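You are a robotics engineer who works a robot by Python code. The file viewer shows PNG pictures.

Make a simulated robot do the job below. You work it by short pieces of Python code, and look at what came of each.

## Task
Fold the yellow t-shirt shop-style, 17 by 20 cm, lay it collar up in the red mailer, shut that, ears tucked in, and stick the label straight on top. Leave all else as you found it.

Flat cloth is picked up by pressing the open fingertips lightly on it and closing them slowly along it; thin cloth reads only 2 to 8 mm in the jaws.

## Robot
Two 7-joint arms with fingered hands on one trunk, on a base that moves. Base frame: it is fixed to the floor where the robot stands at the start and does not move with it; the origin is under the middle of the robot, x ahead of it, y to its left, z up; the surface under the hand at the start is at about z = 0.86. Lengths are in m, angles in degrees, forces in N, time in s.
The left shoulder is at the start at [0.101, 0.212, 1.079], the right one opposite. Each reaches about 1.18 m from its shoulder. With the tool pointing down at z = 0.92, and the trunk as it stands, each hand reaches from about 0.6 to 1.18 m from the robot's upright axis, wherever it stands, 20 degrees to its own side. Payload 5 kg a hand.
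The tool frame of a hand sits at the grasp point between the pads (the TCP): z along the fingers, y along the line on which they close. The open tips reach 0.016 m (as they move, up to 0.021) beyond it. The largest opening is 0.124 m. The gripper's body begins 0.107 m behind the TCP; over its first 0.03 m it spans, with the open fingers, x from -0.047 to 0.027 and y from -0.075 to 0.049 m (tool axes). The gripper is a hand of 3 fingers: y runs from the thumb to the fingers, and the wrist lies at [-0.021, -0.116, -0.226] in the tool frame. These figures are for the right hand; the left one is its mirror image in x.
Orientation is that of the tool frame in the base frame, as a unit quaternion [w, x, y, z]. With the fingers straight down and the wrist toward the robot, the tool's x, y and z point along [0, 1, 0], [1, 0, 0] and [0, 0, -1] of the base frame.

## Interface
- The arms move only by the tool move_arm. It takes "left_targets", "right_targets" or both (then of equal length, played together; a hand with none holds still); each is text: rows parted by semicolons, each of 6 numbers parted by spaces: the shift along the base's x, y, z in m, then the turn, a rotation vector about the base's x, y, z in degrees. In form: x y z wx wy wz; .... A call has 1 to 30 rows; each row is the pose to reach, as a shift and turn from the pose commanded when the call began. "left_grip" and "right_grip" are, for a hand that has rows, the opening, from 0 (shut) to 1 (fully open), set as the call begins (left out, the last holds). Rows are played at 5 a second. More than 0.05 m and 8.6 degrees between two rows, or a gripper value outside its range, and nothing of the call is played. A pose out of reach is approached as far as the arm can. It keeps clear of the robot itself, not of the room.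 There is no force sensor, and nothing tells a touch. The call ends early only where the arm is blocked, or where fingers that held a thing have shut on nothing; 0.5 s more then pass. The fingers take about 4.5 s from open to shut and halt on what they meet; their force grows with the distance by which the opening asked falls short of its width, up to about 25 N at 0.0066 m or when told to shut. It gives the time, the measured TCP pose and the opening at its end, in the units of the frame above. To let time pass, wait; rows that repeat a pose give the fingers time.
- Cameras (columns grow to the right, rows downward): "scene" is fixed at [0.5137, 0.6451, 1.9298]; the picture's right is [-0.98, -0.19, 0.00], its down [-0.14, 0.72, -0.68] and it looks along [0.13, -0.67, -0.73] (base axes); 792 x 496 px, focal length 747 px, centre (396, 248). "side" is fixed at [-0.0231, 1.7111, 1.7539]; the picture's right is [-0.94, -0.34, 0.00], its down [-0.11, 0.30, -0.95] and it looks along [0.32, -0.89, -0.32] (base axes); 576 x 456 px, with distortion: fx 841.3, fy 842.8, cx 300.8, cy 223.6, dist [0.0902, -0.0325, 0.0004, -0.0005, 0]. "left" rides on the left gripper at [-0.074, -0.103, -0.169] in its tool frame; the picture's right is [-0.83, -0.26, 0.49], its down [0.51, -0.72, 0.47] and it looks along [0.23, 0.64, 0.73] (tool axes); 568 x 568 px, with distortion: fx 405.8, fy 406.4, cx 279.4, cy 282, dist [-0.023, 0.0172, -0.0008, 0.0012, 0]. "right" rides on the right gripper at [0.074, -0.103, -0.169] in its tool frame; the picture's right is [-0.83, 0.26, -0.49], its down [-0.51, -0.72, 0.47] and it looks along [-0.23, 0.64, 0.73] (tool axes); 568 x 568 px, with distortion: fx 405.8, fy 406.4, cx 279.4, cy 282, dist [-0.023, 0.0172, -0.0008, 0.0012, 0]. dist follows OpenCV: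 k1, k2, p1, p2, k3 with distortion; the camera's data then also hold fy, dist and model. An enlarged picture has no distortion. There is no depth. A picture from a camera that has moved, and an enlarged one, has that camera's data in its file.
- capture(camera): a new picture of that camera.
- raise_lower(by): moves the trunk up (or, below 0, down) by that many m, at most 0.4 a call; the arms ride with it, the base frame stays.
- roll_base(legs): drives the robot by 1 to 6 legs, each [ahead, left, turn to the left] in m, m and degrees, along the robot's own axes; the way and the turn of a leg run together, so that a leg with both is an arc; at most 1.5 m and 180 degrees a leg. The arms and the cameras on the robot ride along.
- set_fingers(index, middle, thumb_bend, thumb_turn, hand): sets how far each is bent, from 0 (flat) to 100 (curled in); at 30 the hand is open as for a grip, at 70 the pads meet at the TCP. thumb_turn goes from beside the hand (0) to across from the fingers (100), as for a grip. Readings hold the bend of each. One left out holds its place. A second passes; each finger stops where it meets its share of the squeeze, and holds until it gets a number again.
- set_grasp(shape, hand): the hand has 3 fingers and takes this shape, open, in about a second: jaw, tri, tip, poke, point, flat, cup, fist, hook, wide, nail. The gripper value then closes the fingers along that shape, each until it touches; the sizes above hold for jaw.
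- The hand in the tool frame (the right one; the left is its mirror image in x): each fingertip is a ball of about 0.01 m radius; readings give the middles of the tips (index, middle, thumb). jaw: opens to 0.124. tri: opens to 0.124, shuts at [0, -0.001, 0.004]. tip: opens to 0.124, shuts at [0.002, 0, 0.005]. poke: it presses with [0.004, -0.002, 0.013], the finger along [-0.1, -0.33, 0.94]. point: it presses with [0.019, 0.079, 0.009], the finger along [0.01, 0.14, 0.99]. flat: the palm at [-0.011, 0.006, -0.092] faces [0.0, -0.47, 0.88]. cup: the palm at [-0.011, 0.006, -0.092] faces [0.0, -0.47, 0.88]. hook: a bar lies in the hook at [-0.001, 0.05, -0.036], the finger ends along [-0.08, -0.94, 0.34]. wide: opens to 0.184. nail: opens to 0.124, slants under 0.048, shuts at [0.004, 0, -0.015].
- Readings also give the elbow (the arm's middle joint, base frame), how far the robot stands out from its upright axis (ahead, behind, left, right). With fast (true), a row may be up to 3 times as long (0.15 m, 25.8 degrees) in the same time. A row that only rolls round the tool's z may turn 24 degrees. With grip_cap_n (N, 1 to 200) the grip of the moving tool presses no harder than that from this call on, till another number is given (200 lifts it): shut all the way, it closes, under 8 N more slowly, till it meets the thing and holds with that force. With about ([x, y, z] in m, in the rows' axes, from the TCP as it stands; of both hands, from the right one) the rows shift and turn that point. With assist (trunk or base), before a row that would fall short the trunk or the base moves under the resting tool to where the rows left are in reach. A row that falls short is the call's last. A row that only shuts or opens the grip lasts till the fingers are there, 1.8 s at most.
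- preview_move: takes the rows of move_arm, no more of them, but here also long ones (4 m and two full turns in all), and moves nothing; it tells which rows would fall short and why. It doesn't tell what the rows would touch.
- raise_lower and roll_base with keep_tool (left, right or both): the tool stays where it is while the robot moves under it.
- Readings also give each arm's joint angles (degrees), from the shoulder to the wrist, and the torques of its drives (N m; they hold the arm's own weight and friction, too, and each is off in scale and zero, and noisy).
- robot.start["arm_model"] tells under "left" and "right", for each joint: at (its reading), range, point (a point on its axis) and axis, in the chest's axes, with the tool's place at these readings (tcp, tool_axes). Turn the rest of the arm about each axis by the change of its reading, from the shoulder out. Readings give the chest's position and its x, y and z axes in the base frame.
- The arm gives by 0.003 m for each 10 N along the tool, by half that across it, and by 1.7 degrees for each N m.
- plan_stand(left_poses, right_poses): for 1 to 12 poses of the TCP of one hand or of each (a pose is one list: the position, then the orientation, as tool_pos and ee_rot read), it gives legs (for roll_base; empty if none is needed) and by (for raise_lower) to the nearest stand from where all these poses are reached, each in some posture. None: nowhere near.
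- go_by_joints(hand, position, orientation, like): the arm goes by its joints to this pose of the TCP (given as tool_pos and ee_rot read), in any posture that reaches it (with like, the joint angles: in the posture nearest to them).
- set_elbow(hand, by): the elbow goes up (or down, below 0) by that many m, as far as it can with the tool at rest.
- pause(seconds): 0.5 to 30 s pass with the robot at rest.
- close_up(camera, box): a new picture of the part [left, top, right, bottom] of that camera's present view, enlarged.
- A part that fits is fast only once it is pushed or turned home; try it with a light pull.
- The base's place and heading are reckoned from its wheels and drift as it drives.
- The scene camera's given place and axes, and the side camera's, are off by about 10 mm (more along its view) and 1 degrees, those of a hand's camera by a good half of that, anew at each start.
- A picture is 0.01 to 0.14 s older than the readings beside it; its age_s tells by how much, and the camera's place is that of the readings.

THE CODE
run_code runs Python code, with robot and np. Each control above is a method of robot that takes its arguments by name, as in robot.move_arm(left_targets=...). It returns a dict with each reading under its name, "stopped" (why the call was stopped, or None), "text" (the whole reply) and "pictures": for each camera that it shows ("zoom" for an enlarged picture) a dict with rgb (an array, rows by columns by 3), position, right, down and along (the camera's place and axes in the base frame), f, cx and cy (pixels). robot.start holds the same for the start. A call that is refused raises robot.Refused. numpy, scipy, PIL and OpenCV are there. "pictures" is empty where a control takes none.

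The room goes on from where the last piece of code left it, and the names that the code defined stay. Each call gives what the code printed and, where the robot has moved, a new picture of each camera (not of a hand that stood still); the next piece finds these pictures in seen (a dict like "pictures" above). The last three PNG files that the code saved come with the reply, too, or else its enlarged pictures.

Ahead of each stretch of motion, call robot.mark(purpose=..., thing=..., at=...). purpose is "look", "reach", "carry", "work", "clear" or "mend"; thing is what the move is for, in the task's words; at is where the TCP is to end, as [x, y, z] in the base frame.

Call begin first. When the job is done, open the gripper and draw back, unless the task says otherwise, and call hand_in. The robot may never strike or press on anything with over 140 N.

Request:
begin()

```text
The code runs in /workdir/runs/start0.
time: 0.0
left_tool_pos: [0.7327, 0.1956, 0.9999]
left_ee_rot: [-0.001, 0.706, 0.708, 0.0]
left_width: 0.1237
left_shape: jaw
left_bend: [30.0, 30.0, 30.0, 97.0]
left_fingertips: [[-0.0095, 0.0711, 0.0047], [0.016, 0.0711, 0.0043], [-0.0006, -0.0718, 0.0011]]
left_joint angles: [115.0, 51.0, -56.1, 117.9, 61.7, -97.0, 56.3]
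left_joint torques: [36.36, 3.33, 16.13, 1.79, -0.47, 0.59, 0.27]
left_elbow: [0.422, 0.5651, 1.033]
right_tool_pos: [0.5981, -0.3573, 1.0629]
right_ee_rot: [0.004, 0.709, 0.705, -0.001]
right_width: 0.1237
right_shape: jaw
right_bend: [30.0, 30.0, 30.0, 97.0]
right_fingertips: [[0.0089, 0.0707, 0.0044], [-0.015, 0.0722, 0.0047], [-0.0005, -0.0718, 0.002]]
right_joint angles: [39.8, 116.4, 13.6, 128.7, 93.5, -59.2, 48.8]
right_joint torques: [14.8, 24.07, 15.22, -9.29, -0.67, 1.06, 0.05]
right_elbow: [0.123, -0.6369, 1.3009]
trunk travel left (down, up): [-0.267, 0.296]
robot x, y, heading: [-0.0015, 0.0005, -0.1]
stands out: [0.83, 0.3, 0.66, 0.73]
chest position: [0.0846, -0.0002, 1.0907]
chest axes: [[0.8035, 0.0, -0.5953], [-0.0001, 1.0, 0.0], [0.5953, 0.0, 0.8035]]
at 0 s; pictures: scene, right, left, side
```

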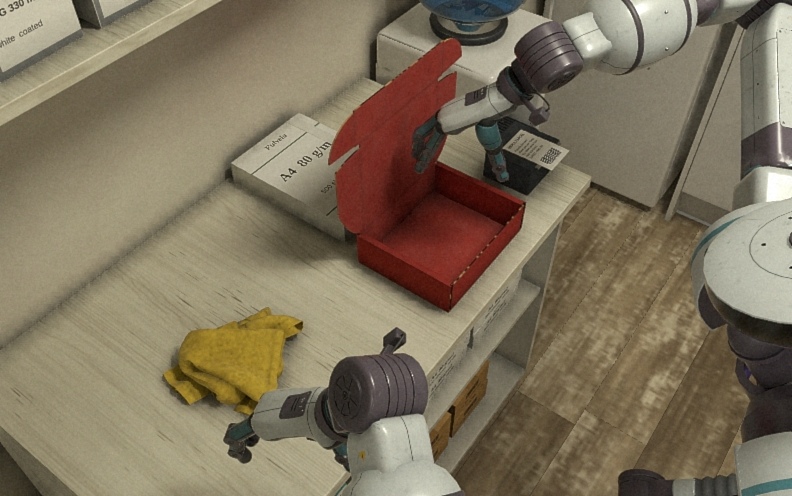

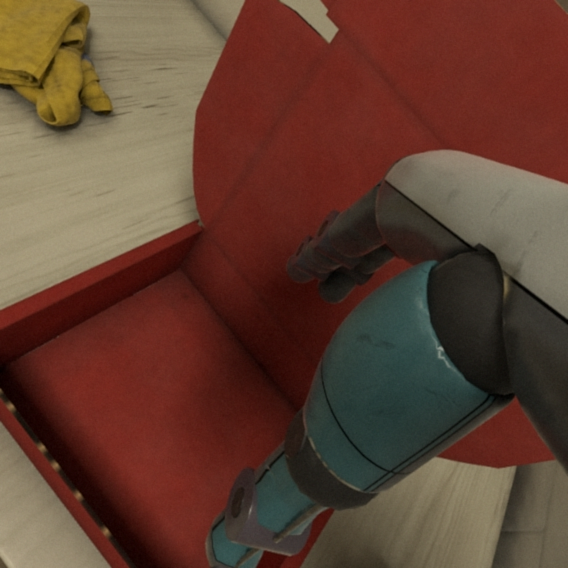

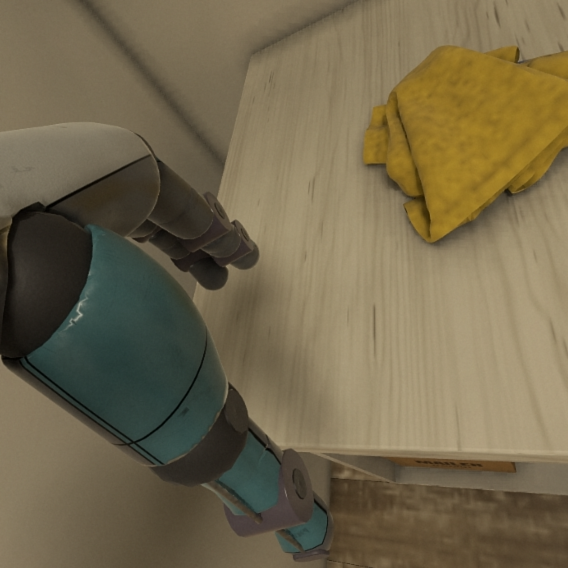

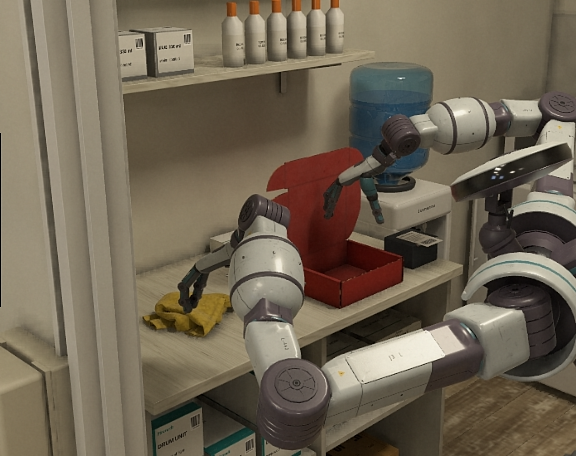

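```python
import numpy as np, json, os
from PIL import Image
print(robot.start.keys())
print(json.dumps(robot.start['arm_model'],default=str)[:3000])
for k,v in robot.start['pictures'].items():
    print(k,{a:(b if a!='rgb' else b.shape) for a,b in v.items()})
def zoom(cam,box,name):
    r=robot.close_up(camera=cam,box=box)
    p=r['pictures']['zoom']
    Image.fromarray(p['rgb']).save(name)
    return p
z1=zoom('scene',[140,280,330,440],'z1.png')
z2=zoom('scene',[310,20,590,320],'z2.png')
z3=zoom('scene',[470,100,600,210],'z3.png')
print({a:(b if a!='rgb' else b.shape) for a,b in z1.items()})
```

```text
dict_keys(['stopped', 'text', 'time', 'left_tool_pos', 'left_ee_rot', 'left_width', 'left_shape', 'left_bend', 'left_fingertips', 'left_joint angles', 'left_joint torques', 'left_elbow', 'right_tool_pos', 'right_ee_rot', 'right_width', 'right_shape', 'right_bend', 'right_fingertips', 'right_joint angles', 'right_joint torques', 'right_elbow', 'trunk travel left (down, up)', 'robot x, y, heading', 'stands out', 'chest position', 'chest axes', 'pictures', 'arm_model'])
{"left": {"at": [114.98, 51.0, -56.07, 117.88, 61.71, -97.04, 56.27], "range": [[-66.0, 170.0], [-23.0, 147.0], [-147.0, 147.0], [2.0, 144.0], [-164.0, 164.0], [-115.0, 115.0], [-172.0, 172.0]], "point": [[0.02, 0.1279, 0.0], [0.02, 0.2117, 0.0], [0.1019, 0.3233, 0.0381], [0.3054, 0.5647, 0.1551], [0.3353, 0.464, 0.2562], [0.3478, 0.2163, 0.4255], [0.4005, 0.2164, 0.4098]], "axis": [[0.0, -1.0, 0.0], [-0.4223, 0.0, 0.9065], [-0.5705, -0.7771, -0.2658], [0.7435, -0.3513, -0.569], [-0.0415, 0.825, -0.5636], [-0.2354, -0.5563, -0.797], [-0.9586, -0.0024, 0.2848]], "slides": [false, false, false, false, false, false, false], "tcp": [0.5749, 0.1955, 0.3129], "tool_axes": [[-0.0026, 1.0, -0.0004], [0.8043, 0.0023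, 0.5942], [0.5942, 0.0012, -0.8043]]}, "right": {"at": [39.82, 116.39, 13.56, 128.66, 93.47, -59.19, 48.75], "range": [[-66.0, 170.0], [-23.0, 147.0], [-147.0, 147.0], [2.0, 144.0], [-164.0, 164.0], [-115.0, 115.0], [-172.0, 172.0]], "point": [[0.02, -0.128, 0.0], [0.02, -0.2117, 0.0], [-0.0209, -0.3403, 0.049], [-0.0942, -0.6365, 0.1915], [0.0042, -0.5687, 0.275], [0.2012, -0.3763, 0.3948], [0.254, -0.3768, 0.3794]], "axis": [[0.0, -1.0, 0.0], [-0.7681, 0.0, -0.6404], [-0.2846, -0.8958, 0.3414], [-0.7378, 0.4321, 0.5186], [0.6558, 0.641, 0.3988], [0.2044, -0.6593, 0.7235], [0.9601, -0.0092, -0.2796]], "slides": [false, false, false, false, false, false, false], "tcp": [0.4291, -0.3572, 0.2833], "tool_axes": [[0.0089, 1.0, -0.0025], [0.8011, -0.0056, 0.5985], [0.5984, -0.0073, -0.8011]]}}
scene {'position': array([0.5137, 0.6451, 1.9298]), 'right': array([-0.9816, -0.1907,  0.    ]), 'down': array([-0.139 ,  0.7155, -0.6847]), 'along': array([ 0.1306, -0.6721, -0.7288]), 'f': 747.0, 'cx': 396.0, 'cy': 248.0, 'age_s': 0.032, 'rgb': (496, 792, 3)}
right {'position': array([ 0.4948, -0.2814,  1.2308]), 'right': array([ 0.2554, -0.8283,  0.4987]), 'down': array([-0.7221, -0.5063, -0.4714]), 'along': array([ 0.643 , -0.2397, -0.7274]), 'f': 405.8, 'cx': 279.4, 'cy': 282.0, 'fy': 406.4, 'dist': array([-0.023 ,  0.0172, -0.0008,  0.0012,  0.    ]), 'model': 'radial', 'age_s': 0.03, 'rgb': (568, 568, 3)}
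left {'position': array([0.6291, 0.1215, 1.1686]), 'right': array([-0.2601, -0.8299, -0.4937]), 'down': array([-0.7235,  0.506 , -0.4694]), 'along': array([ 0.6394,  0.2351, -0.732 ]), 'f': 405.8, 'cx': 279.4, 'cy': 282.0, 'fy': 406.4, 'dist': array([-0.023 ,  0.0172, -0.0008,  0.0012,  0.    ]), 'model': 'radial', 'age_s': 0.038, 'rgb': (568, 568, 3)}
side {'position': array([-0.0231,  1.7111,  1.7539]), 'right': array([-0.9394, -0.3427,  0.    ]), 'down': array([-0.1098,  0.3009, -0.9473]), 'along': array([ 0.3247, -0.8899, -0.3203]), 'f': 841.3, 'cx': 300.8, 'cy': 223.6, 'fy': 842.8, 'dist': array([ 0.0902, -0.0325,  0.0004, -0.0005,  0.    ]), 'model': 'radial', 'age_s': 0.022, 'rgb': (456, 576, 3)}
{'position': array([0.5137, 0.6451, 1.9298]), 'right': array([-0.9816, -0.1907,  0.    ]), 'down': array([-0.139 ,  0.7155, -0.6847]), 'along': array([ 0.1306, -0.6721, -0.7288]), 'f': 2315.7, 'cx': 895.1, 'cy': -99.2, 'age_s': 0.032, 'rgb': (496, 792, 3)}
at 0 s; pictures: z1.png, z2.png, z3.png
```

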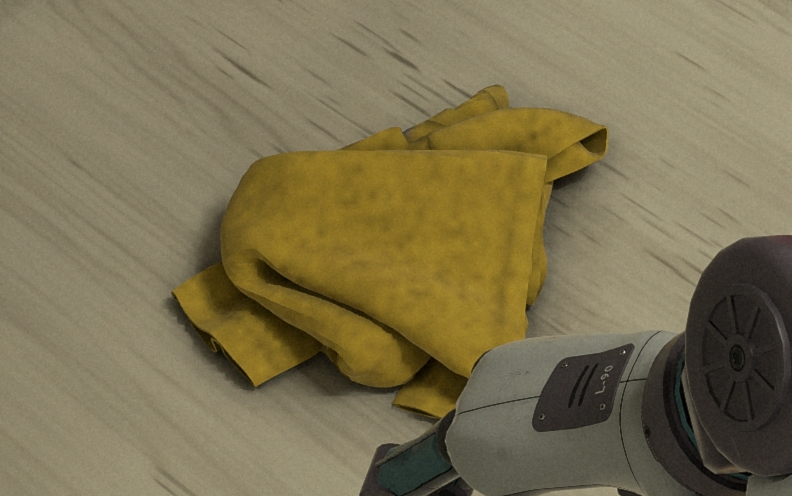

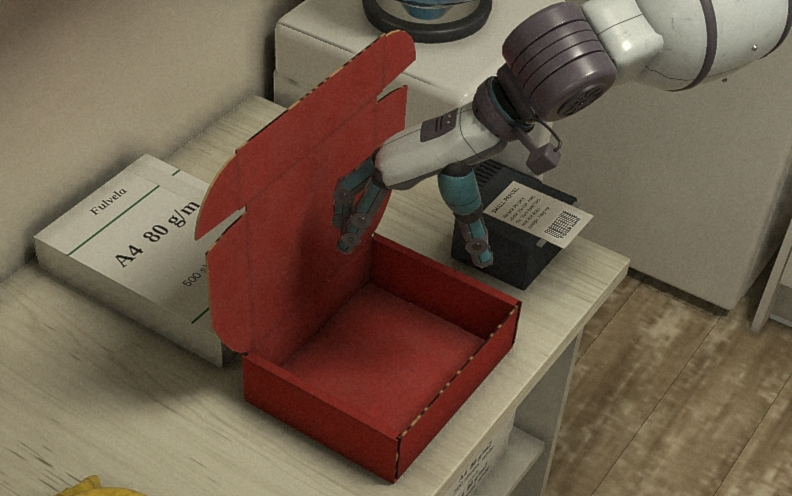

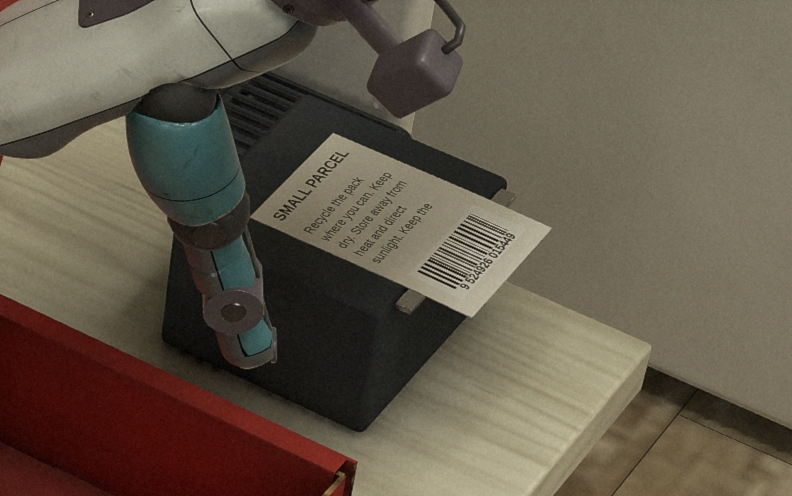

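```python
import cv2
from scipy.spatial.transform import Rotation as Rot
np.set_printoptions(precision=4,suppress=True,linewidth=160)
def Kd(p):
    return np.array([[p['f'],0,p['cx']],[0,p.get('fy',p['f']),p['cy']],[0,0,1.]]), np.array(p.get('dist',np.zeros(5)),float)
def ray(p,u,v):
    K,d=Kd(p)
    x=cv2.undistortPoints(np.array([[[u,v]]],float),K,d)[0,0]
    r=x[0]*np.array(p['right'])+x[1]*np.array(p['down'])+np.array(p['along'])
    return np.array(p['position'],float),r/np.linalg.norm(r)
def onz(p,u,v,z=0.86):
    o,r=ray(p,u,v); return o+r*(z-o[2])/r[2]
def proj(p,X):
    X=np.atleast_2d(np.array(X,float)); K,d=Kd(p)
    R=np.array([p['right'],p['down'],p['along']])
    Y=(X-np.array(p['position']))@R.T
    return cv2.projectPoints(Y,np.zeros(3),np.zeros(3),K,d)[0][:,0]
def tri(*obs):
    A=np.zeros((3,3));b=np.zeros(3);rs=[]
    for p,u,v in obs:
        o,r=ray(p,u,v);M=np.eye(3)-np.outer(r,r);A+=M;b+=M@o;rs.append((o,M))
    X=np.linalg.solve(A,b)
    return X,[round(float(np.linalg.norm(M@(X-o))),4) for o,M in rs]
S0=robot.start['pictures']
za=zoom('left',[340,20,568,260],'z1.png')
zb=zoom('side',[130,260,250,360],'z2.png')
zc=zoom('right',[0,0,140,140],'z3.png')
sc=S0['scene']
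for n,(u,v) in dict(tabFR=(591,176),tabBR=(365,77),tabFL=(335,496),tabBL=(0,348),tl=(0,432),shirt=(230,360),boxFL=(449,310),boxFR=(521,229),boxBL=(359,262)).items():
    print(n,onz(sc,u,v))
lf=S0['left']
for n,(u,v) in dict(BL=(251,54),FL=(280,447),F=(568,456)).items():
    print(n,onz(lf,u,v))
```

```text
tabFR [ 0.3325 -0.6314  0.86  ]
tabBR [ 0.8936 -0.9033  0.86  ]
tabFL [0.6979 0.1763 0.86  ]
tabBL [1.3382 0.0255 0.86  ]
tl [1.2489 0.1745 0.86  ]
shirt [ 0.9356 -0.0271  0.86  ]
boxFL [ 0.581  -0.2077  0.86  ]
boxFR [ 0.4684 -0.441   0.86  ]
boxBL [ 0.7685 -0.2914  0.86  ]
BL [1.3892 0.1277 0.86  ]
FL [0.744  0.2686 0.86  ]
F [0.6629 0.0879 0.86  ]
at 0 s; pictures: z1.png, z2.png, z3.png
```

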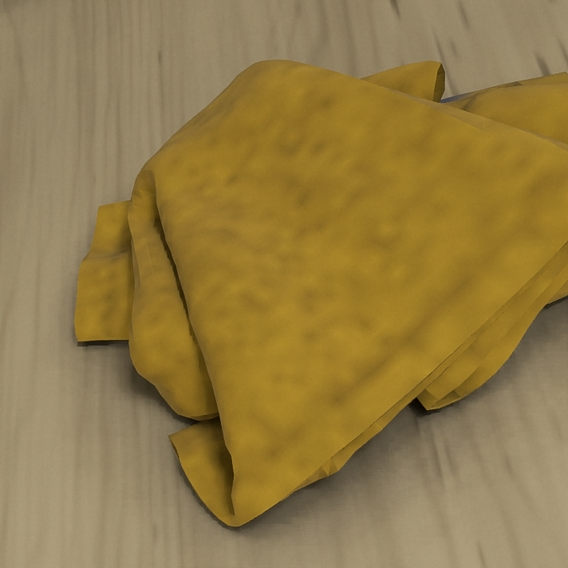

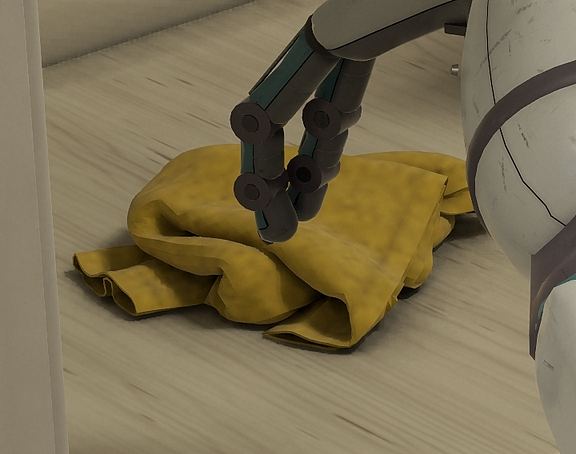

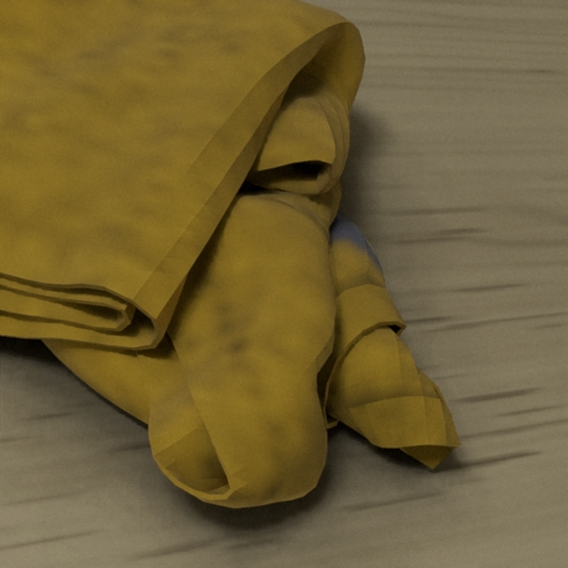

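```python
def warp(p,x0,x1,y0,y1,z=0.86,res=0.002,grid=0.1,yaw=0,org=(0,0)):
    xs=np.arange(x1,x0,-res); ys=np.arange(y1,y0,-res)
    X,Y=np.meshgrid(xs,ys,indexing='ij')
    c,s=np.cos(np.radians(yaw)),np.sin(np.radians(yaw))
    P=np.stack([org[0]+c*X-s*Y,org[1]+s*X+c*Y,np.full_like(X,z)],-1).reshape(-1,3)
    R=np.array([p['right'],p['down'],p['along']])
    Q=(P-np.array(p['position']))@R.T
    K,d=Kd(p)
    a=Q[:,0]/Q[:,2];b=Q[:,1]/Q[:,2];r2=a*a+b*b
    k=1+d[0]*r2+d[1]*r2**2+d[4]*r2**3
    u=K[0,0]*(a*k+2*d[2]*a*b+d[3]*(r2+2*a*a))+K[0,2]; v=K[1,1]*(b*k+d[2]*(r2+2*b*b)+2*d[3]*a*b)+K[1,2]
    bad=(Q[:,2]<0.02)|(r2>1.6); u[bad]=-10
    im=cv2.remap(p['rgb'],u.reshape(X.shape).astype('f4'),v.reshape(X.shape).astype('f4'),cv2.INTER_LINEAR)
    im=np.ascontiguousarray(im)
    if grid:
        ov=im.copy()
        for x in np.arange(np.ceil(x0/grid-1e-6)*grid,x1,grid):
            i=int(round((x1-x)/res)); cv2.line(ov,(0,i),(im.shape[1],i),(0,255,255),1)
        for y in np.arange(np.ceil(y0/grid-1e-6)*grid,y1,grid):
            j=int(round((y1-y)/res)); cv2.line(ov,(j,0),(j,im.shape[0]),(0,255,255),1)
        im=cv2.addWeighted(ov,0.3,im,0.7,0)
        for x in np.arange(np.ceil(x0/grid-1e-6)*grid,x1,grid):
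            i=int(round((x1-x)/res)); cv2.putText(im,'%.2f'%x,(2,i-2),0,0.4,(255,255,255),1)
        for y in np.arange(np.ceil(y0/grid-1e-6)*grid,y1,grid):
            j=int(round((y1-y)/res)); cv2.putText(im,'%.2f'%y,(j+2,12),0,0.4,(255,255,255),1)
    return im
def save(im,n): Image.fromarray(im).save(n)
save(warp(sc,0.2,1.5,-1.0,0.5,res=0.0016),'z1.png')
save(warp(lf,0.2,1.5,-1.0,0.5,res=0.0016),'z2.png')
save(warp(S0['side'],0.2,1.5,-1.0,0.5,res=0.0016),'z3.png')
```

```text
at 0 s; pictures: z1.png, z2.png, z3.png
```

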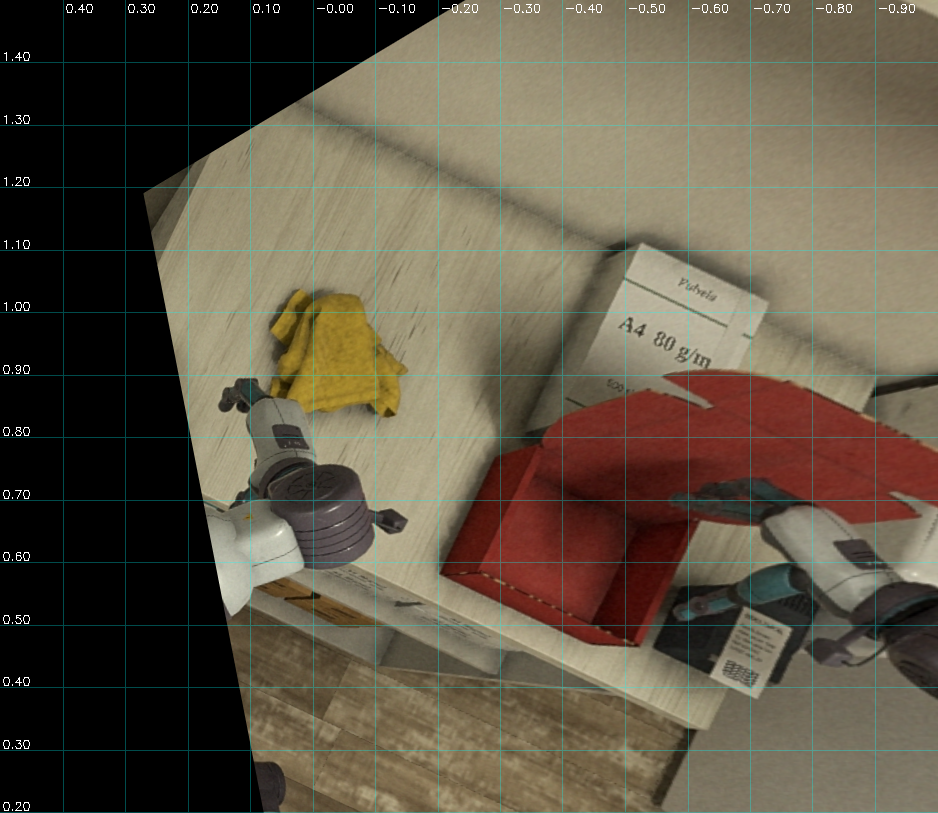

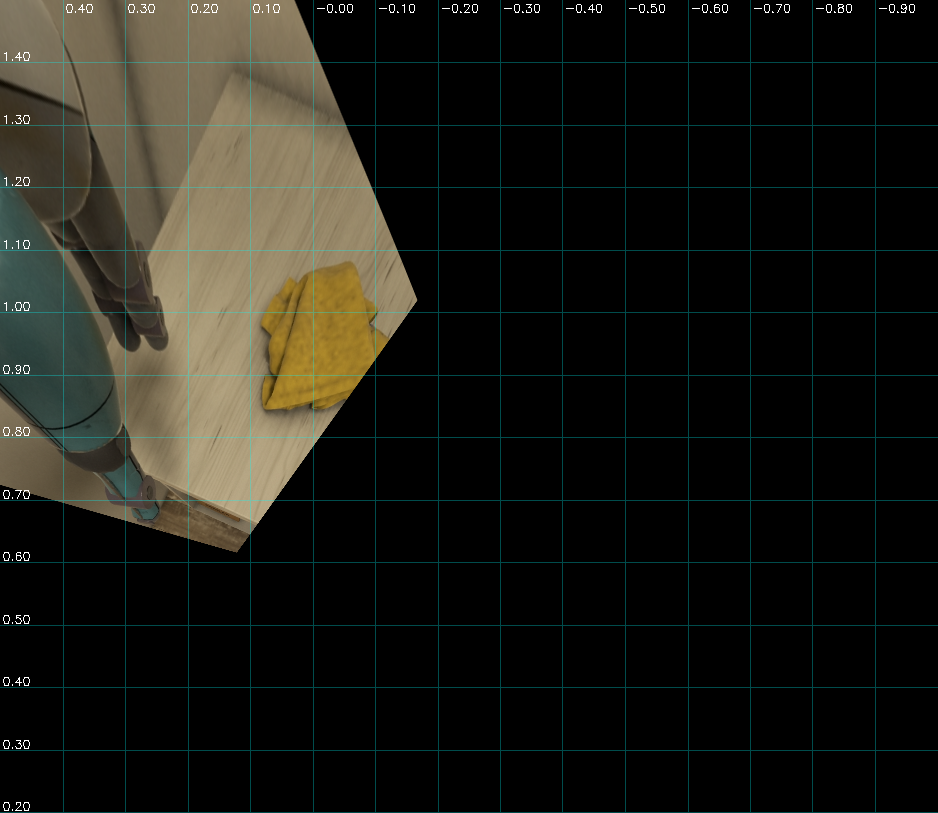

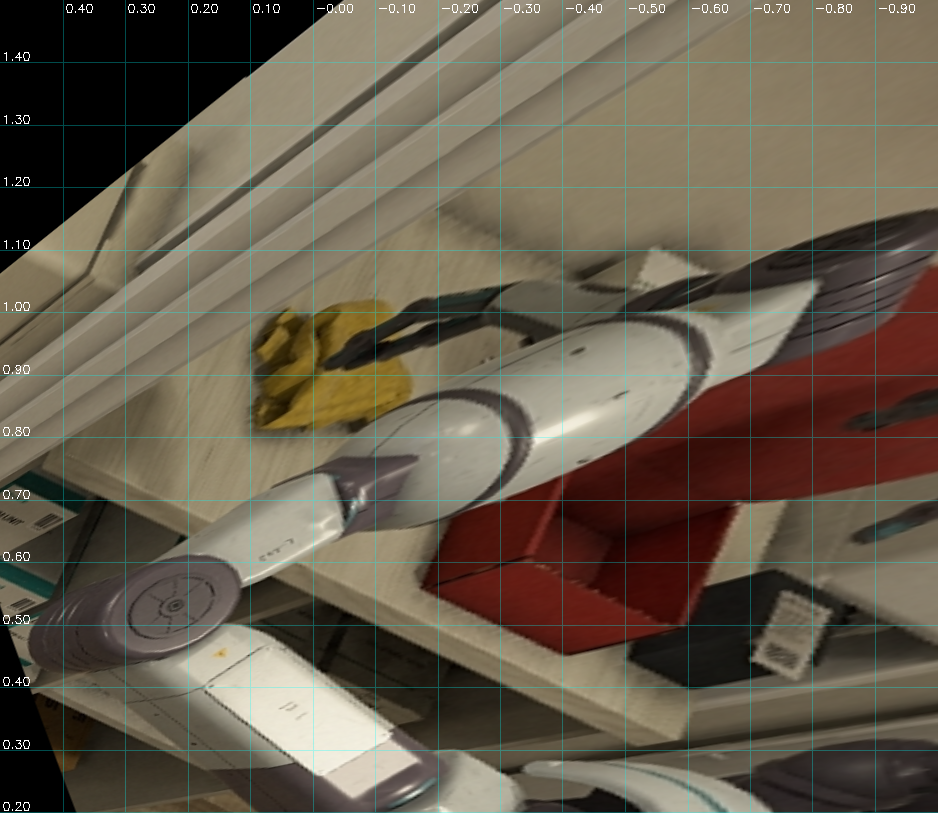

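```python
def enh(im,g=1.5,s=1.5):
    im=cv2.resize(im,None,fx=s,fy=s,interpolation=cv2.INTER_CUBIC) if s!=1 else im
    return np.clip(im.astype(float)*g,0,255).astype('u1')
def zoom(cam,box,name=None,g=1.4,s=1):
    r=robot.close_up(camera=cam,box=[int(b) for b in box])
    p=r['pictures']['zoom']
    if name: save(enh(p['rgb'],g,s),name)
    return p
za=zoom('scene',[210,295,342,378],'z1.png')
zb=zoom('scene',[155,345,287,428],'z2.png')
zc=zoom('right',[0,30,100,130],'z3.png',g=1.8)
```

```text
at 0 s; pictures: z1.png, z2.png, z3.png
```

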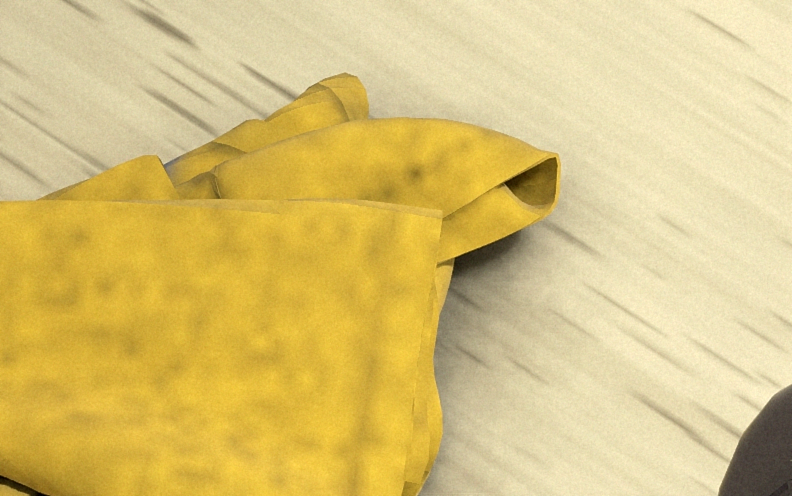

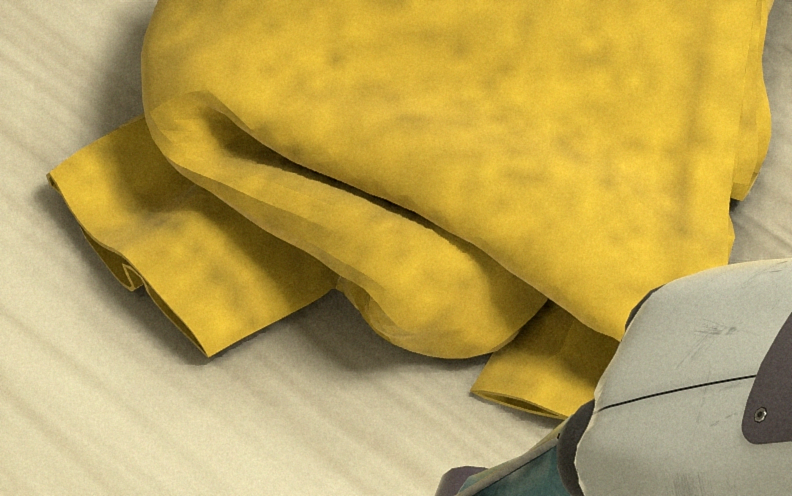

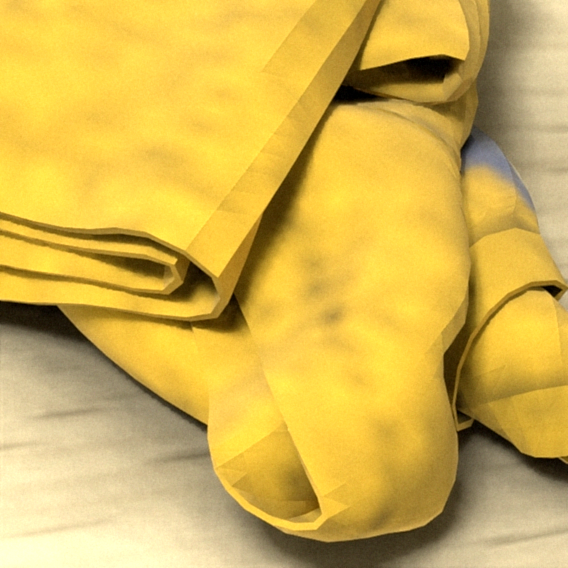

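```python
zd=zoom('left',[390,140,510,260],'z1.png')
ze=zoom('left',[468,100,568,200],'z2.png')
zf=zoom('left',[468,20,568,120],'z3.png')
```

```text
at 0 s; pictures: z1.png, z2.png, z3.png
```

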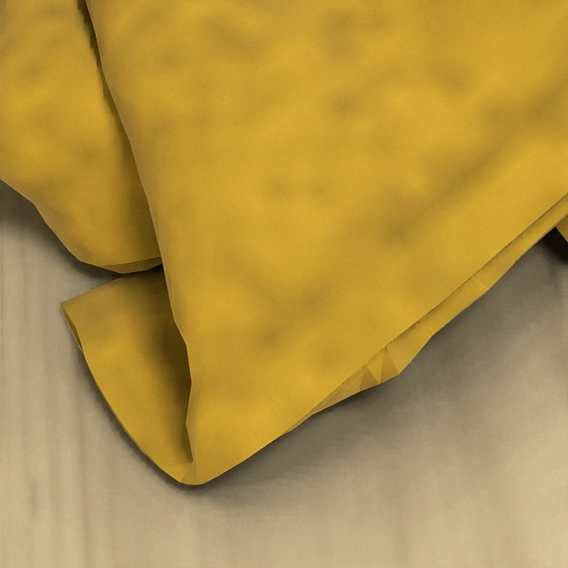

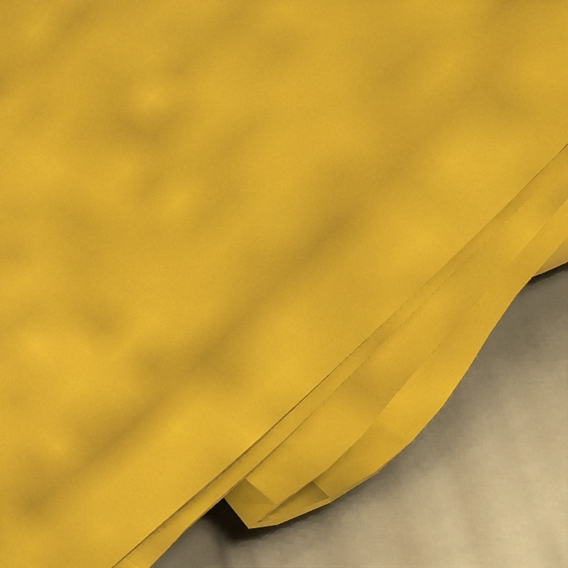

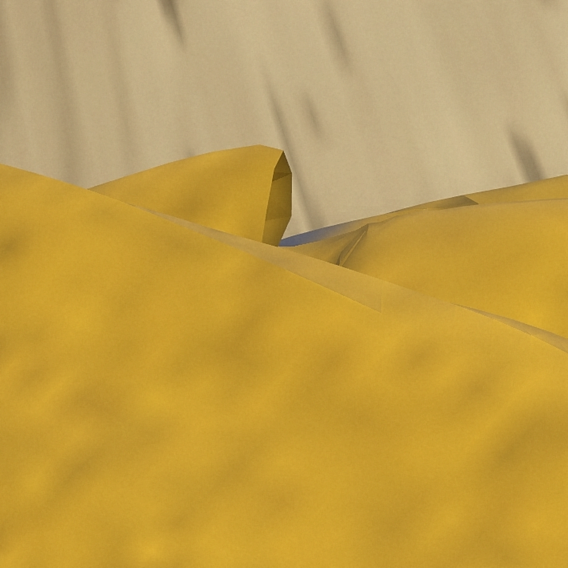

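```python
zS=zoom('scene',[155,345,287,428]); zS2=zoom('scene',[210,295,342,378]); zS0=zoom('scene',[140,280,330,440])
zL=zoom('left',[340,20,568,260]); zD=zoom('side',[130,260,250,360]); zR=zoom('right',[0,0,140,140])
pts=dict(
 A=[(zS,471,392),(zL,169,436),(zD,262,334)],
 slN=[(zS,208,357),(zL,76,343),(zD,135,316)],
 slF=[(zS,49,177),(zL,99,206),(zD,74,257)],
 B=[(zS,738,199),(zL,427,410)],
 F2=[(zS2,442,211),(zR,140,308),(zD,447,178)],
 tube=[(zS2,159,156),(zL,440,62),(zR,328,163)],
 F1=[(zL,233,520),(zD,347,300)],
)
for k,o in pts.items():
    print(k,*tri(*o),'| on table:',[onz(*a).round(3)[:2] for a in o])
print(robot.preview_move(left_targets='0.1 -0.1 0 0 0 0')['text'])
print(robot.preview_move(left_targets='0.1 -0.1 0 0 0 0').keys())
```

```text
A [0.8894 0.0715 0.8582] [0.0082, 0.0115, 0.0173] | on table: [array([0.896, 0.066]), array([0.901, 0.077]), array([0.864, 0.092])]
slN [0.9604 0.0797 0.8636] [0.0099, 0.0118, 0.0187] | on table: [array([0.971, 0.07 ]), array([0.98 , 0.084]), array([0.937, 0.095])]
slF [1.022  0.0373 0.8714] [0.0098, 0.0122, 0.0199] | on table: [array([1.037, 0.023]), array([1.057, 0.037]), array([1.005, 0.042])]
B [0.8352 0.0081 0.881 ] [0.0024, 0.0024] | on table: [array([ 0.843, -0.007]), array([0.848, 0.002])]
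F2 [ 0.8419 -0.0704  0.8994] [0.0096, 0.0088, 0.0163] | on table: [array([ 0.863, -0.106]), array([ 0.896, -0.036]), array([ 0.858, -0.126])]
tube [ 0.9301 -0.0651  0.9174] [0.0034, 0.0043, 0.0027] | on table: [array([ 0.953, -0.109]), array([ 1.003, -0.104]), array([ 1.005, -0.028])]
F1 [0.8242 0.0799 0.8847] [0.0059, 0.0059] | on table: [array([0.849, 0.076]), array([0.84 , 0.039])]
every row is in reach
left fingertips at the last pose, as now bent (base frame): [[0.904, 0.087, 0.996], [0.904, 0.112, 0.995], [0.761, 0.095, 0.998]]
dict_keys(['stopped', 'text', 'every row is in reach', 'left fingertips at the last pose, as now bent (base frame)', 'pictures'])
at 0 s; pictures: scene, side, 017_zoom.png, 018_zoom.png, 019_zoom.png
```

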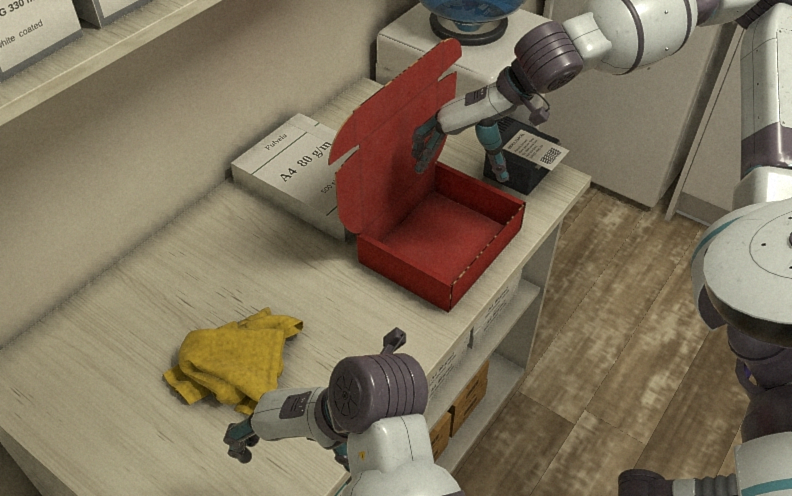

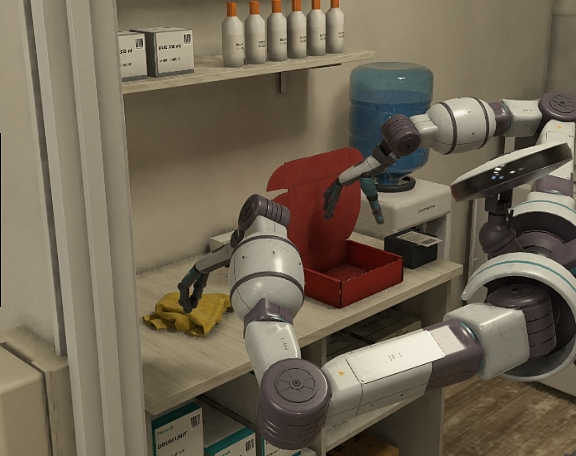

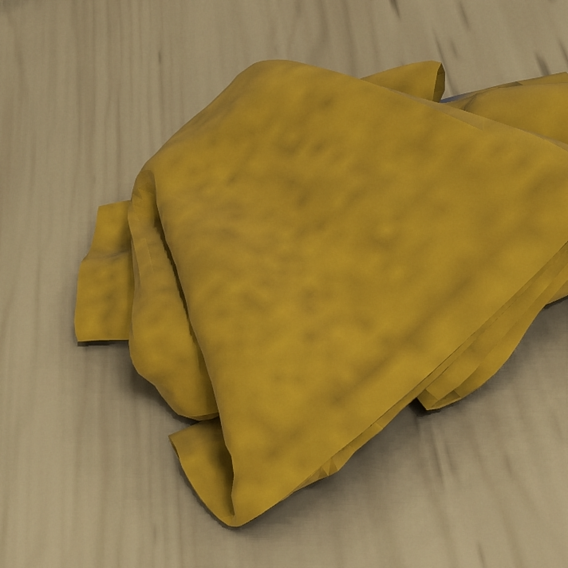

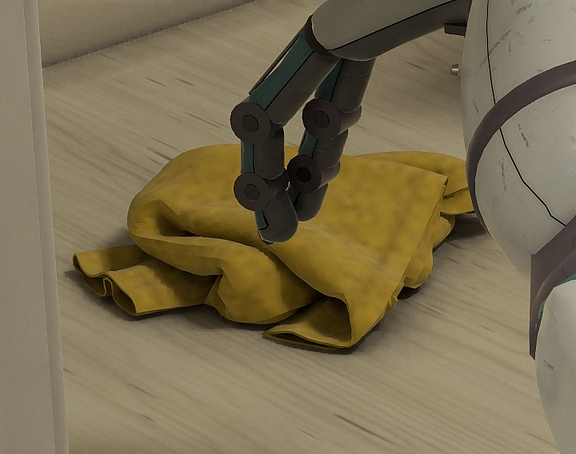

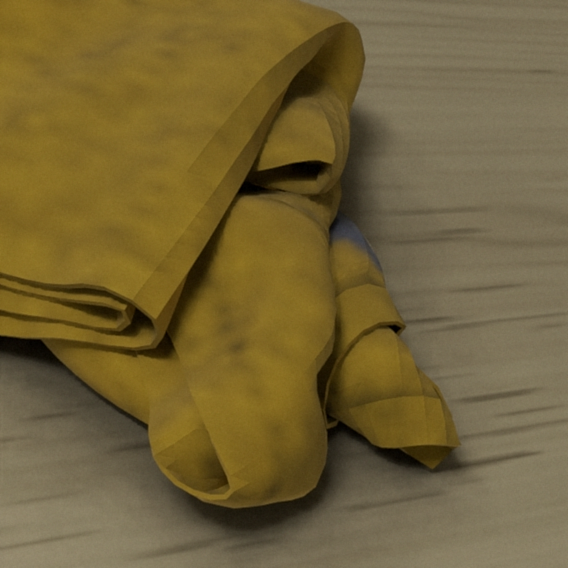

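```python
def Rq(q): return Rot.from_quat([q[1],q[2],q[3],q[0]])
def tips(r,h):
    return np.array(r[h+'_tool_pos'])+Rq(r[h+'_ee_rot']).apply(np.array(r[h+'_fingertips']))
def mark_pts(p,X,g=1.5,rad=None):
    im=enh(p['rgb'],g,1).copy()
    for x,(u,v) in zip(np.atleast_2d(X),proj(p,X)):
        rr=3 if rad is None else int(rad*p['f']/np.dot(x-p['position'],p['along']))
        cv2.circle(im,(int(round(u)),int(round(v))),rr,(0,255,0),1)
    return im
st=robot.start
tl=tips(st,'left');tr=tips(st,'right');print(tl,tr)
c1=zoom('scene',[215,400,375,500-4]); save(mark_pts(c1,tl,rad=0.01),'z1.png')
c2=zoom('scene',[395,105,555,205]); save(mark_pts(c2,tr,rad=0.01),'z2.png')
c3=zoom('side',[290,160,450,320]); save(mark_pts(c3,tr,rad=0.01),'z3.png')
```

```text
[[0.8038 0.1863 0.9951]
 [0.8037 0.2118 0.9955]
 [0.6609 0.1948 0.9989]] [[ 0.6689 -0.3488  1.0587]
 [ 0.6702 -0.3727  1.0586]
 [ 0.5263 -0.3574  1.0606]]
at 0 s; pictures: z1.png, z2.png, z3.png
```

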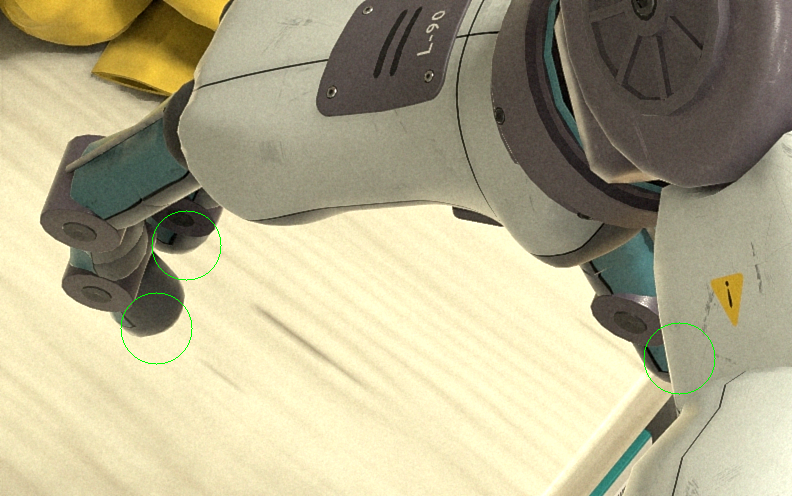

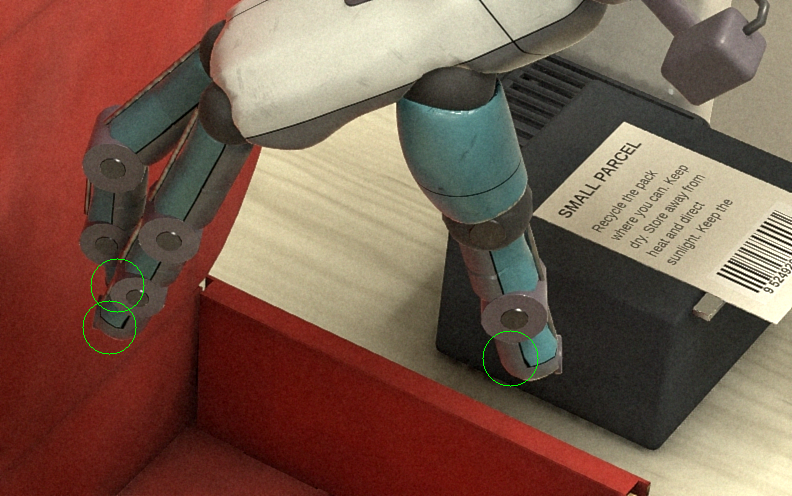

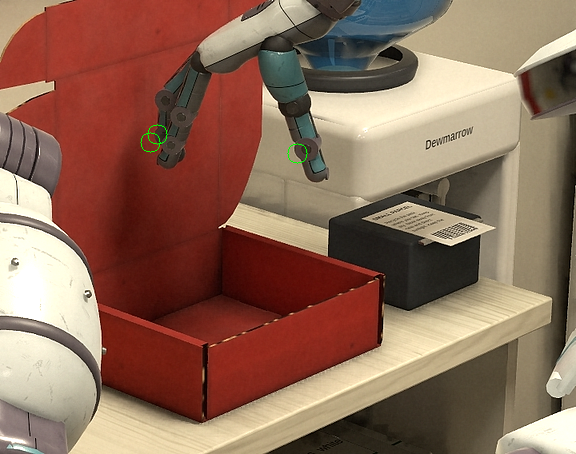

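```python
b1=zoom('scene',[340,185,540,315],'z1.png',g=1.6)
b2=zoom('side',[290,225,420,328],'z2.png',g=1.6)
b3=zoom('right',[0,190,280,470],'z3.png',g=1.9)
```

```text
at 0 s; pictures: z1.png, z2.png, z3.png
```

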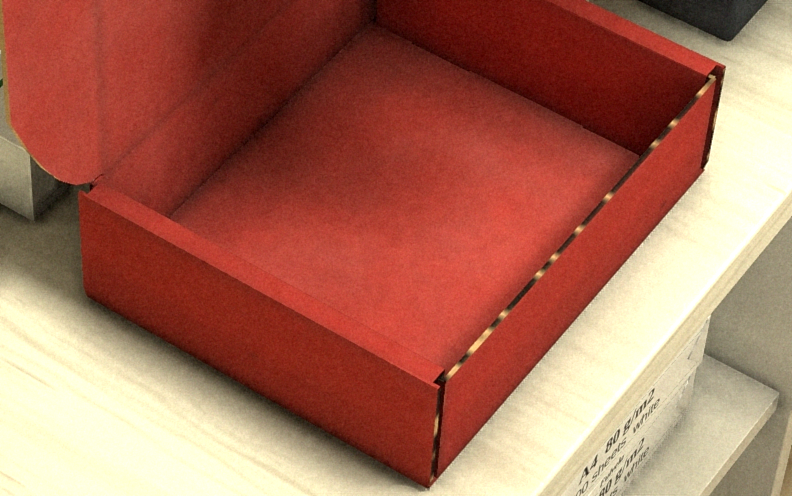

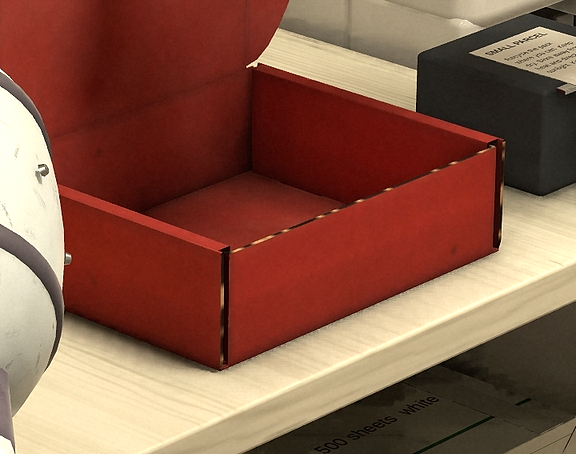

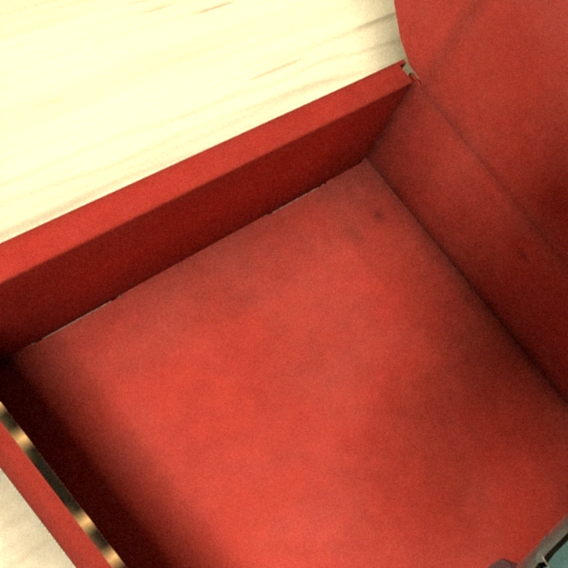

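```python
from scipy.optimize import least_squares
# camera corrections: rotation vector and shift, both in the camera's own axes
CAL={k:np.zeros(6) for k in ['scene','side','left','right']}
def cor(p,cam,c=None):
    c=CAL[cam] if c is None else c
    R=np.array([p['right'],p['down'],p['along']]).T
    U,_,Vt=np.linalg.svd(R);R=U@Vt
    R2=R@Rot.from_rotvec(c[:3]).as_matrix()
    q=dict(p);q['right'],q['down'],q['along']=R2.T;q['position']=np.array(p['position'])+R@c[3:]
    return q
c4=zoom('side',[130,260,250,360])
OBS={}   # name -> list of (cam,pic,u,v)
KNOWN={} # name -> (X,sigma)
ZK={}    # name -> height above table
def ob(n,*o): OBS.setdefault(n,[]).extend(o)
ob('A',('scene',zS,471,392),('left',zL,169,436),('side',zD,262,334))
ob('slN',('scene',zS,208,357),('left',zL,76,343),('side',zD,135,316))
ob('slF',('scene',zS,49,177),('left',zL,99,206),('side',zD,74,257))
ob('B',('scene',zS,738,199),('left',zL,427,410))
ob('F2',('scene',zS2,442,211),('right',zR,134,300),('side',zD,447,178))
ob('tube',('scene',zS2,159,156),('left',zL,440,62),('right',zR,328,163))
ob('bFLb',('scene',b1,429,489),('side',b2,221,369)); ZK['bFLb']=0
ob('bFLt',('scene',b1,437,386),('side',b2,220,252))
ob('bFRb',('scene',b1,706,168),('side',b2,499,250)); ZK['bFRb']=0
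ob('bFRt',('scene',b1,725,67),('side',b2,505,141))
ob('bBRin',('scene',b1,375,23),('side',b2,251,171))
ob('bBLt',('scene',b1,81,191),('right',b3,402,61))
ob('bBLb',('scene',b1,87,296)); ZK['bBLb']=0
ob('bBRt',('scene',c2,208,279),('side',b2,259,64))
ob('lab1',('scene',z3,550,229),('side',c3,495,228))
ob('lab2',('scene',z3,471,317),('side',c3,450,246))
ob('lab3',('scene',z3,250,217),('side',c3,362,219))
ob('tabFR',('scene',z3,650,346),('side',c3,551,297)); ZK['tabFR']=0
ob('dispFL',('scene',z3,362,432),('side',c3,407,311)); ZK['dispFL']=0
ob('lmid',('scene',c1,148,301),('side',zD,279,222)); KNOWN['lmid']=(tl[1],0.003)
ob('rth',('scene',c2,528,355),('side',c3,316,171)); KNOWN['rth']=(tr[2],0.003)
ob('rin',('scene',c2,125,317),('side',c3,168,160)); KNOWN['rin']=(tr[0],0.003)
ZK['A']=0.005; ZK['slN']=0.005
ZT=[0.86,0.01]
def BA(verbose=True):
    cams=list(CAL);names=list(OBS)
    X0=[]
    for n in names:
        if n in KNOWN: X0.append(KNOWN[n][0])
        elif len(OBS[n])>1 and n not in ZK: X0.append(tri(*[(cor(p,c),u,v) for c,p,u,v in OBS[n]])[0])
        else: c,p,u,v=OBS[n][0]; X0.append(onz(cor(p,c),u,v,ZT[0]+ZK[n]))
    rays={n:[(c,p,cv2.undistortPoints(np.array([[[u,v]]],float),*Kd(p))[0,0]) for c,p,u,v in OBS[n]] for n in names}
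    def f(x,det=None):
        C={c:x[6*i:6*i+6] for i,c in enumerate(cams)};zt=x[24];P=x[25:].reshape(-1,3);r=[(zt-ZT[0])/ZT[1]]
        for c in cams:
            s=1 if c in('scene','side') else 0.55
            r+=list(C[c][:3]/np.radians(0.8*s))+list(C[c][3:]/(np.array([.008,.008,.015])*s))
        cache={}
        for n,X in zip(names,P):
            for c,p,xy in rays[n]:
                if id(p) not in cache: cache[id(p)]=cor(p,c,C[c])
                q=cache[id(p)];d=X-q['position'];Z=d@q['along']
                e=np.array([d@q['right']-xy[0]*Z,d@q['down']-xy[1]*Z])
                r+=list(e/0.0015)
                if det is not None: det.setdefault(n,[]).append((c,(e*1000).round(1).tolist()))
            if n in KNOWN: r+=list((X-KNOWN[n][0])/KNOWN[n][1])
            if n in ZK: r.append((X[2]-zt-ZK[n])/0.002)
        return np.array(r)
    x0=np.concatenate([np.concatenate([CAL[c] for c in cams]),[ZT[0]],np.ravel(X0)])
    s=least_squares(f,x0,loss='soft_l1',f_scale=2,x_scale=0.01)
    det={};f(s.x,det)
    for i,c in enumerate(cams): CAL[c]=s.x[6*i:6*i+6]; print(c,np.degrees(CAL[c][:3]).round(2),(CAL[c][3:]*1000).round(1))
    print('table z',s.x[24])
    P=dict(zip(names,s.x[25:].reshape(-1,3)))
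    if verbose:
        for n in names: print(n,P[n],det[n])
    return P
P=BA()
```

```text
scene [-0.22 -0.36 -0.6 ] [ 3.9 -0.3  3.5]
side [ 0.45 -0.38  0.22] [ -2.5   1.  -11.4]
left [-0.13  0.2   0.2 ] [3.2 0.7 3.3]
right [ 0.    0.05 -0.23] [ 1.3 -0.   1.8]
table z 0.86087857357043
A [0.8921 0.0763 0.8647] [('scene', [0.5, -0.3]), ('left', [-0.8, -0.2]), ('side', [0.1, -0.3])]
slN [0.9653 0.0828 0.8663] [('scene', [-0.2, 0.9]), ('left', [0.6, -0.4]), ('side', [0.1, -0.1])]
slF [1.028  0.04   0.8733] [('scene', [0.2, -0.5]), ('left', [0.0, 0.6]), ('side', [-0.5, -0.3])]
B [0.8404 0.0037 0.8648] [('scene', [0.1, 0.4]), ('left', [0.1, -0.4])]
F2 [ 0.8487 -0.0658  0.9041] [('scene', [-0.2, 0.8]), ('right', [0.2, 0.3]), ('side', [0.1, -0.7])]
tube [ 0.9324 -0.065   0.911 ] [('scene', [-0.7, -0.9]), ('left', [0.4, 0.5]), ('right', [-0.6, 0.1])]
bFLb [ 0.5833 -0.1942  0.8617] [('scene', [0.1, -0.4]), ('side', [-0.1, 0.8])]
bFLt [ 0.584  -0.1939  0.9367] [('scene', [-0.3, 0.1]), ('side', [0.3, -0.1])]
bFRb [ 0.4746 -0.4341  0.8608] [('scene', [-0.5, 0.2]), ('side', [0.5, -0.3])]
bFRt [ 0.4737 -0.4339  0.9345] [('scene', [0.1, -0.0]), ('side', [-0.1, 0.0])]
bBRin [ 0.6623 -0.5056  0.8643] [('scene', [0.1, -0.0]), ('side', [-0.1, 0.0])]
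bBLt [ 0.7708 -0.2811  0.9353] [('scene', [0.4, 0.6]), ('right', [0.6, -0.3])]
bBLb [ 0.7706 -0.2804  0.8609] [('scene', [-0.0, 0.0])]
bBRt [ 0.6617 -0.5173  0.9362] [('scene', [0.4, -0.2]), ('side', [-0.5, 0.2])]
lab1 [ 0.4    -0.6079  0.9345] [('scene', [0.1, -0.0]), ('side', [-0.1, 0.0])]
lab2 [ 0.4318 -0.5385  0.9346] [('scene', [-0.1, 0.0]), ('side', [0.1, -0.0])]
lab3 [ 0.5357 -0.5871  0.9355] [('scene', [0.2, -0.1]), ('side', [-0.2, 0.1])]
tabFR [ 0.341  -0.6229  0.8607] [('scene', [0.1, 0.0]), ('side', [-0.1, -0.1])]
dispFL [ 0.4713 -0.5336  0.8611] [('scene', [-1.1, 0.3]), ('side', [1.1, -0.2])]
lmid [0.8047 0.2113 0.9984] [('scene', [0.3, -0.1]), ('side', [-0.2, 0.8])]
rth [ 0.5257 -0.3564  1.0597] [('scene', [0.4, -0.7]), ('side', [-0.5, 0.3])]
rin [ 0.6689 -0.3482  1.0581] [('scene', [0.0, -0.2]), ('side', [0.0, 0.0])]
at 0 s; pictures: 029_zoom.png
```

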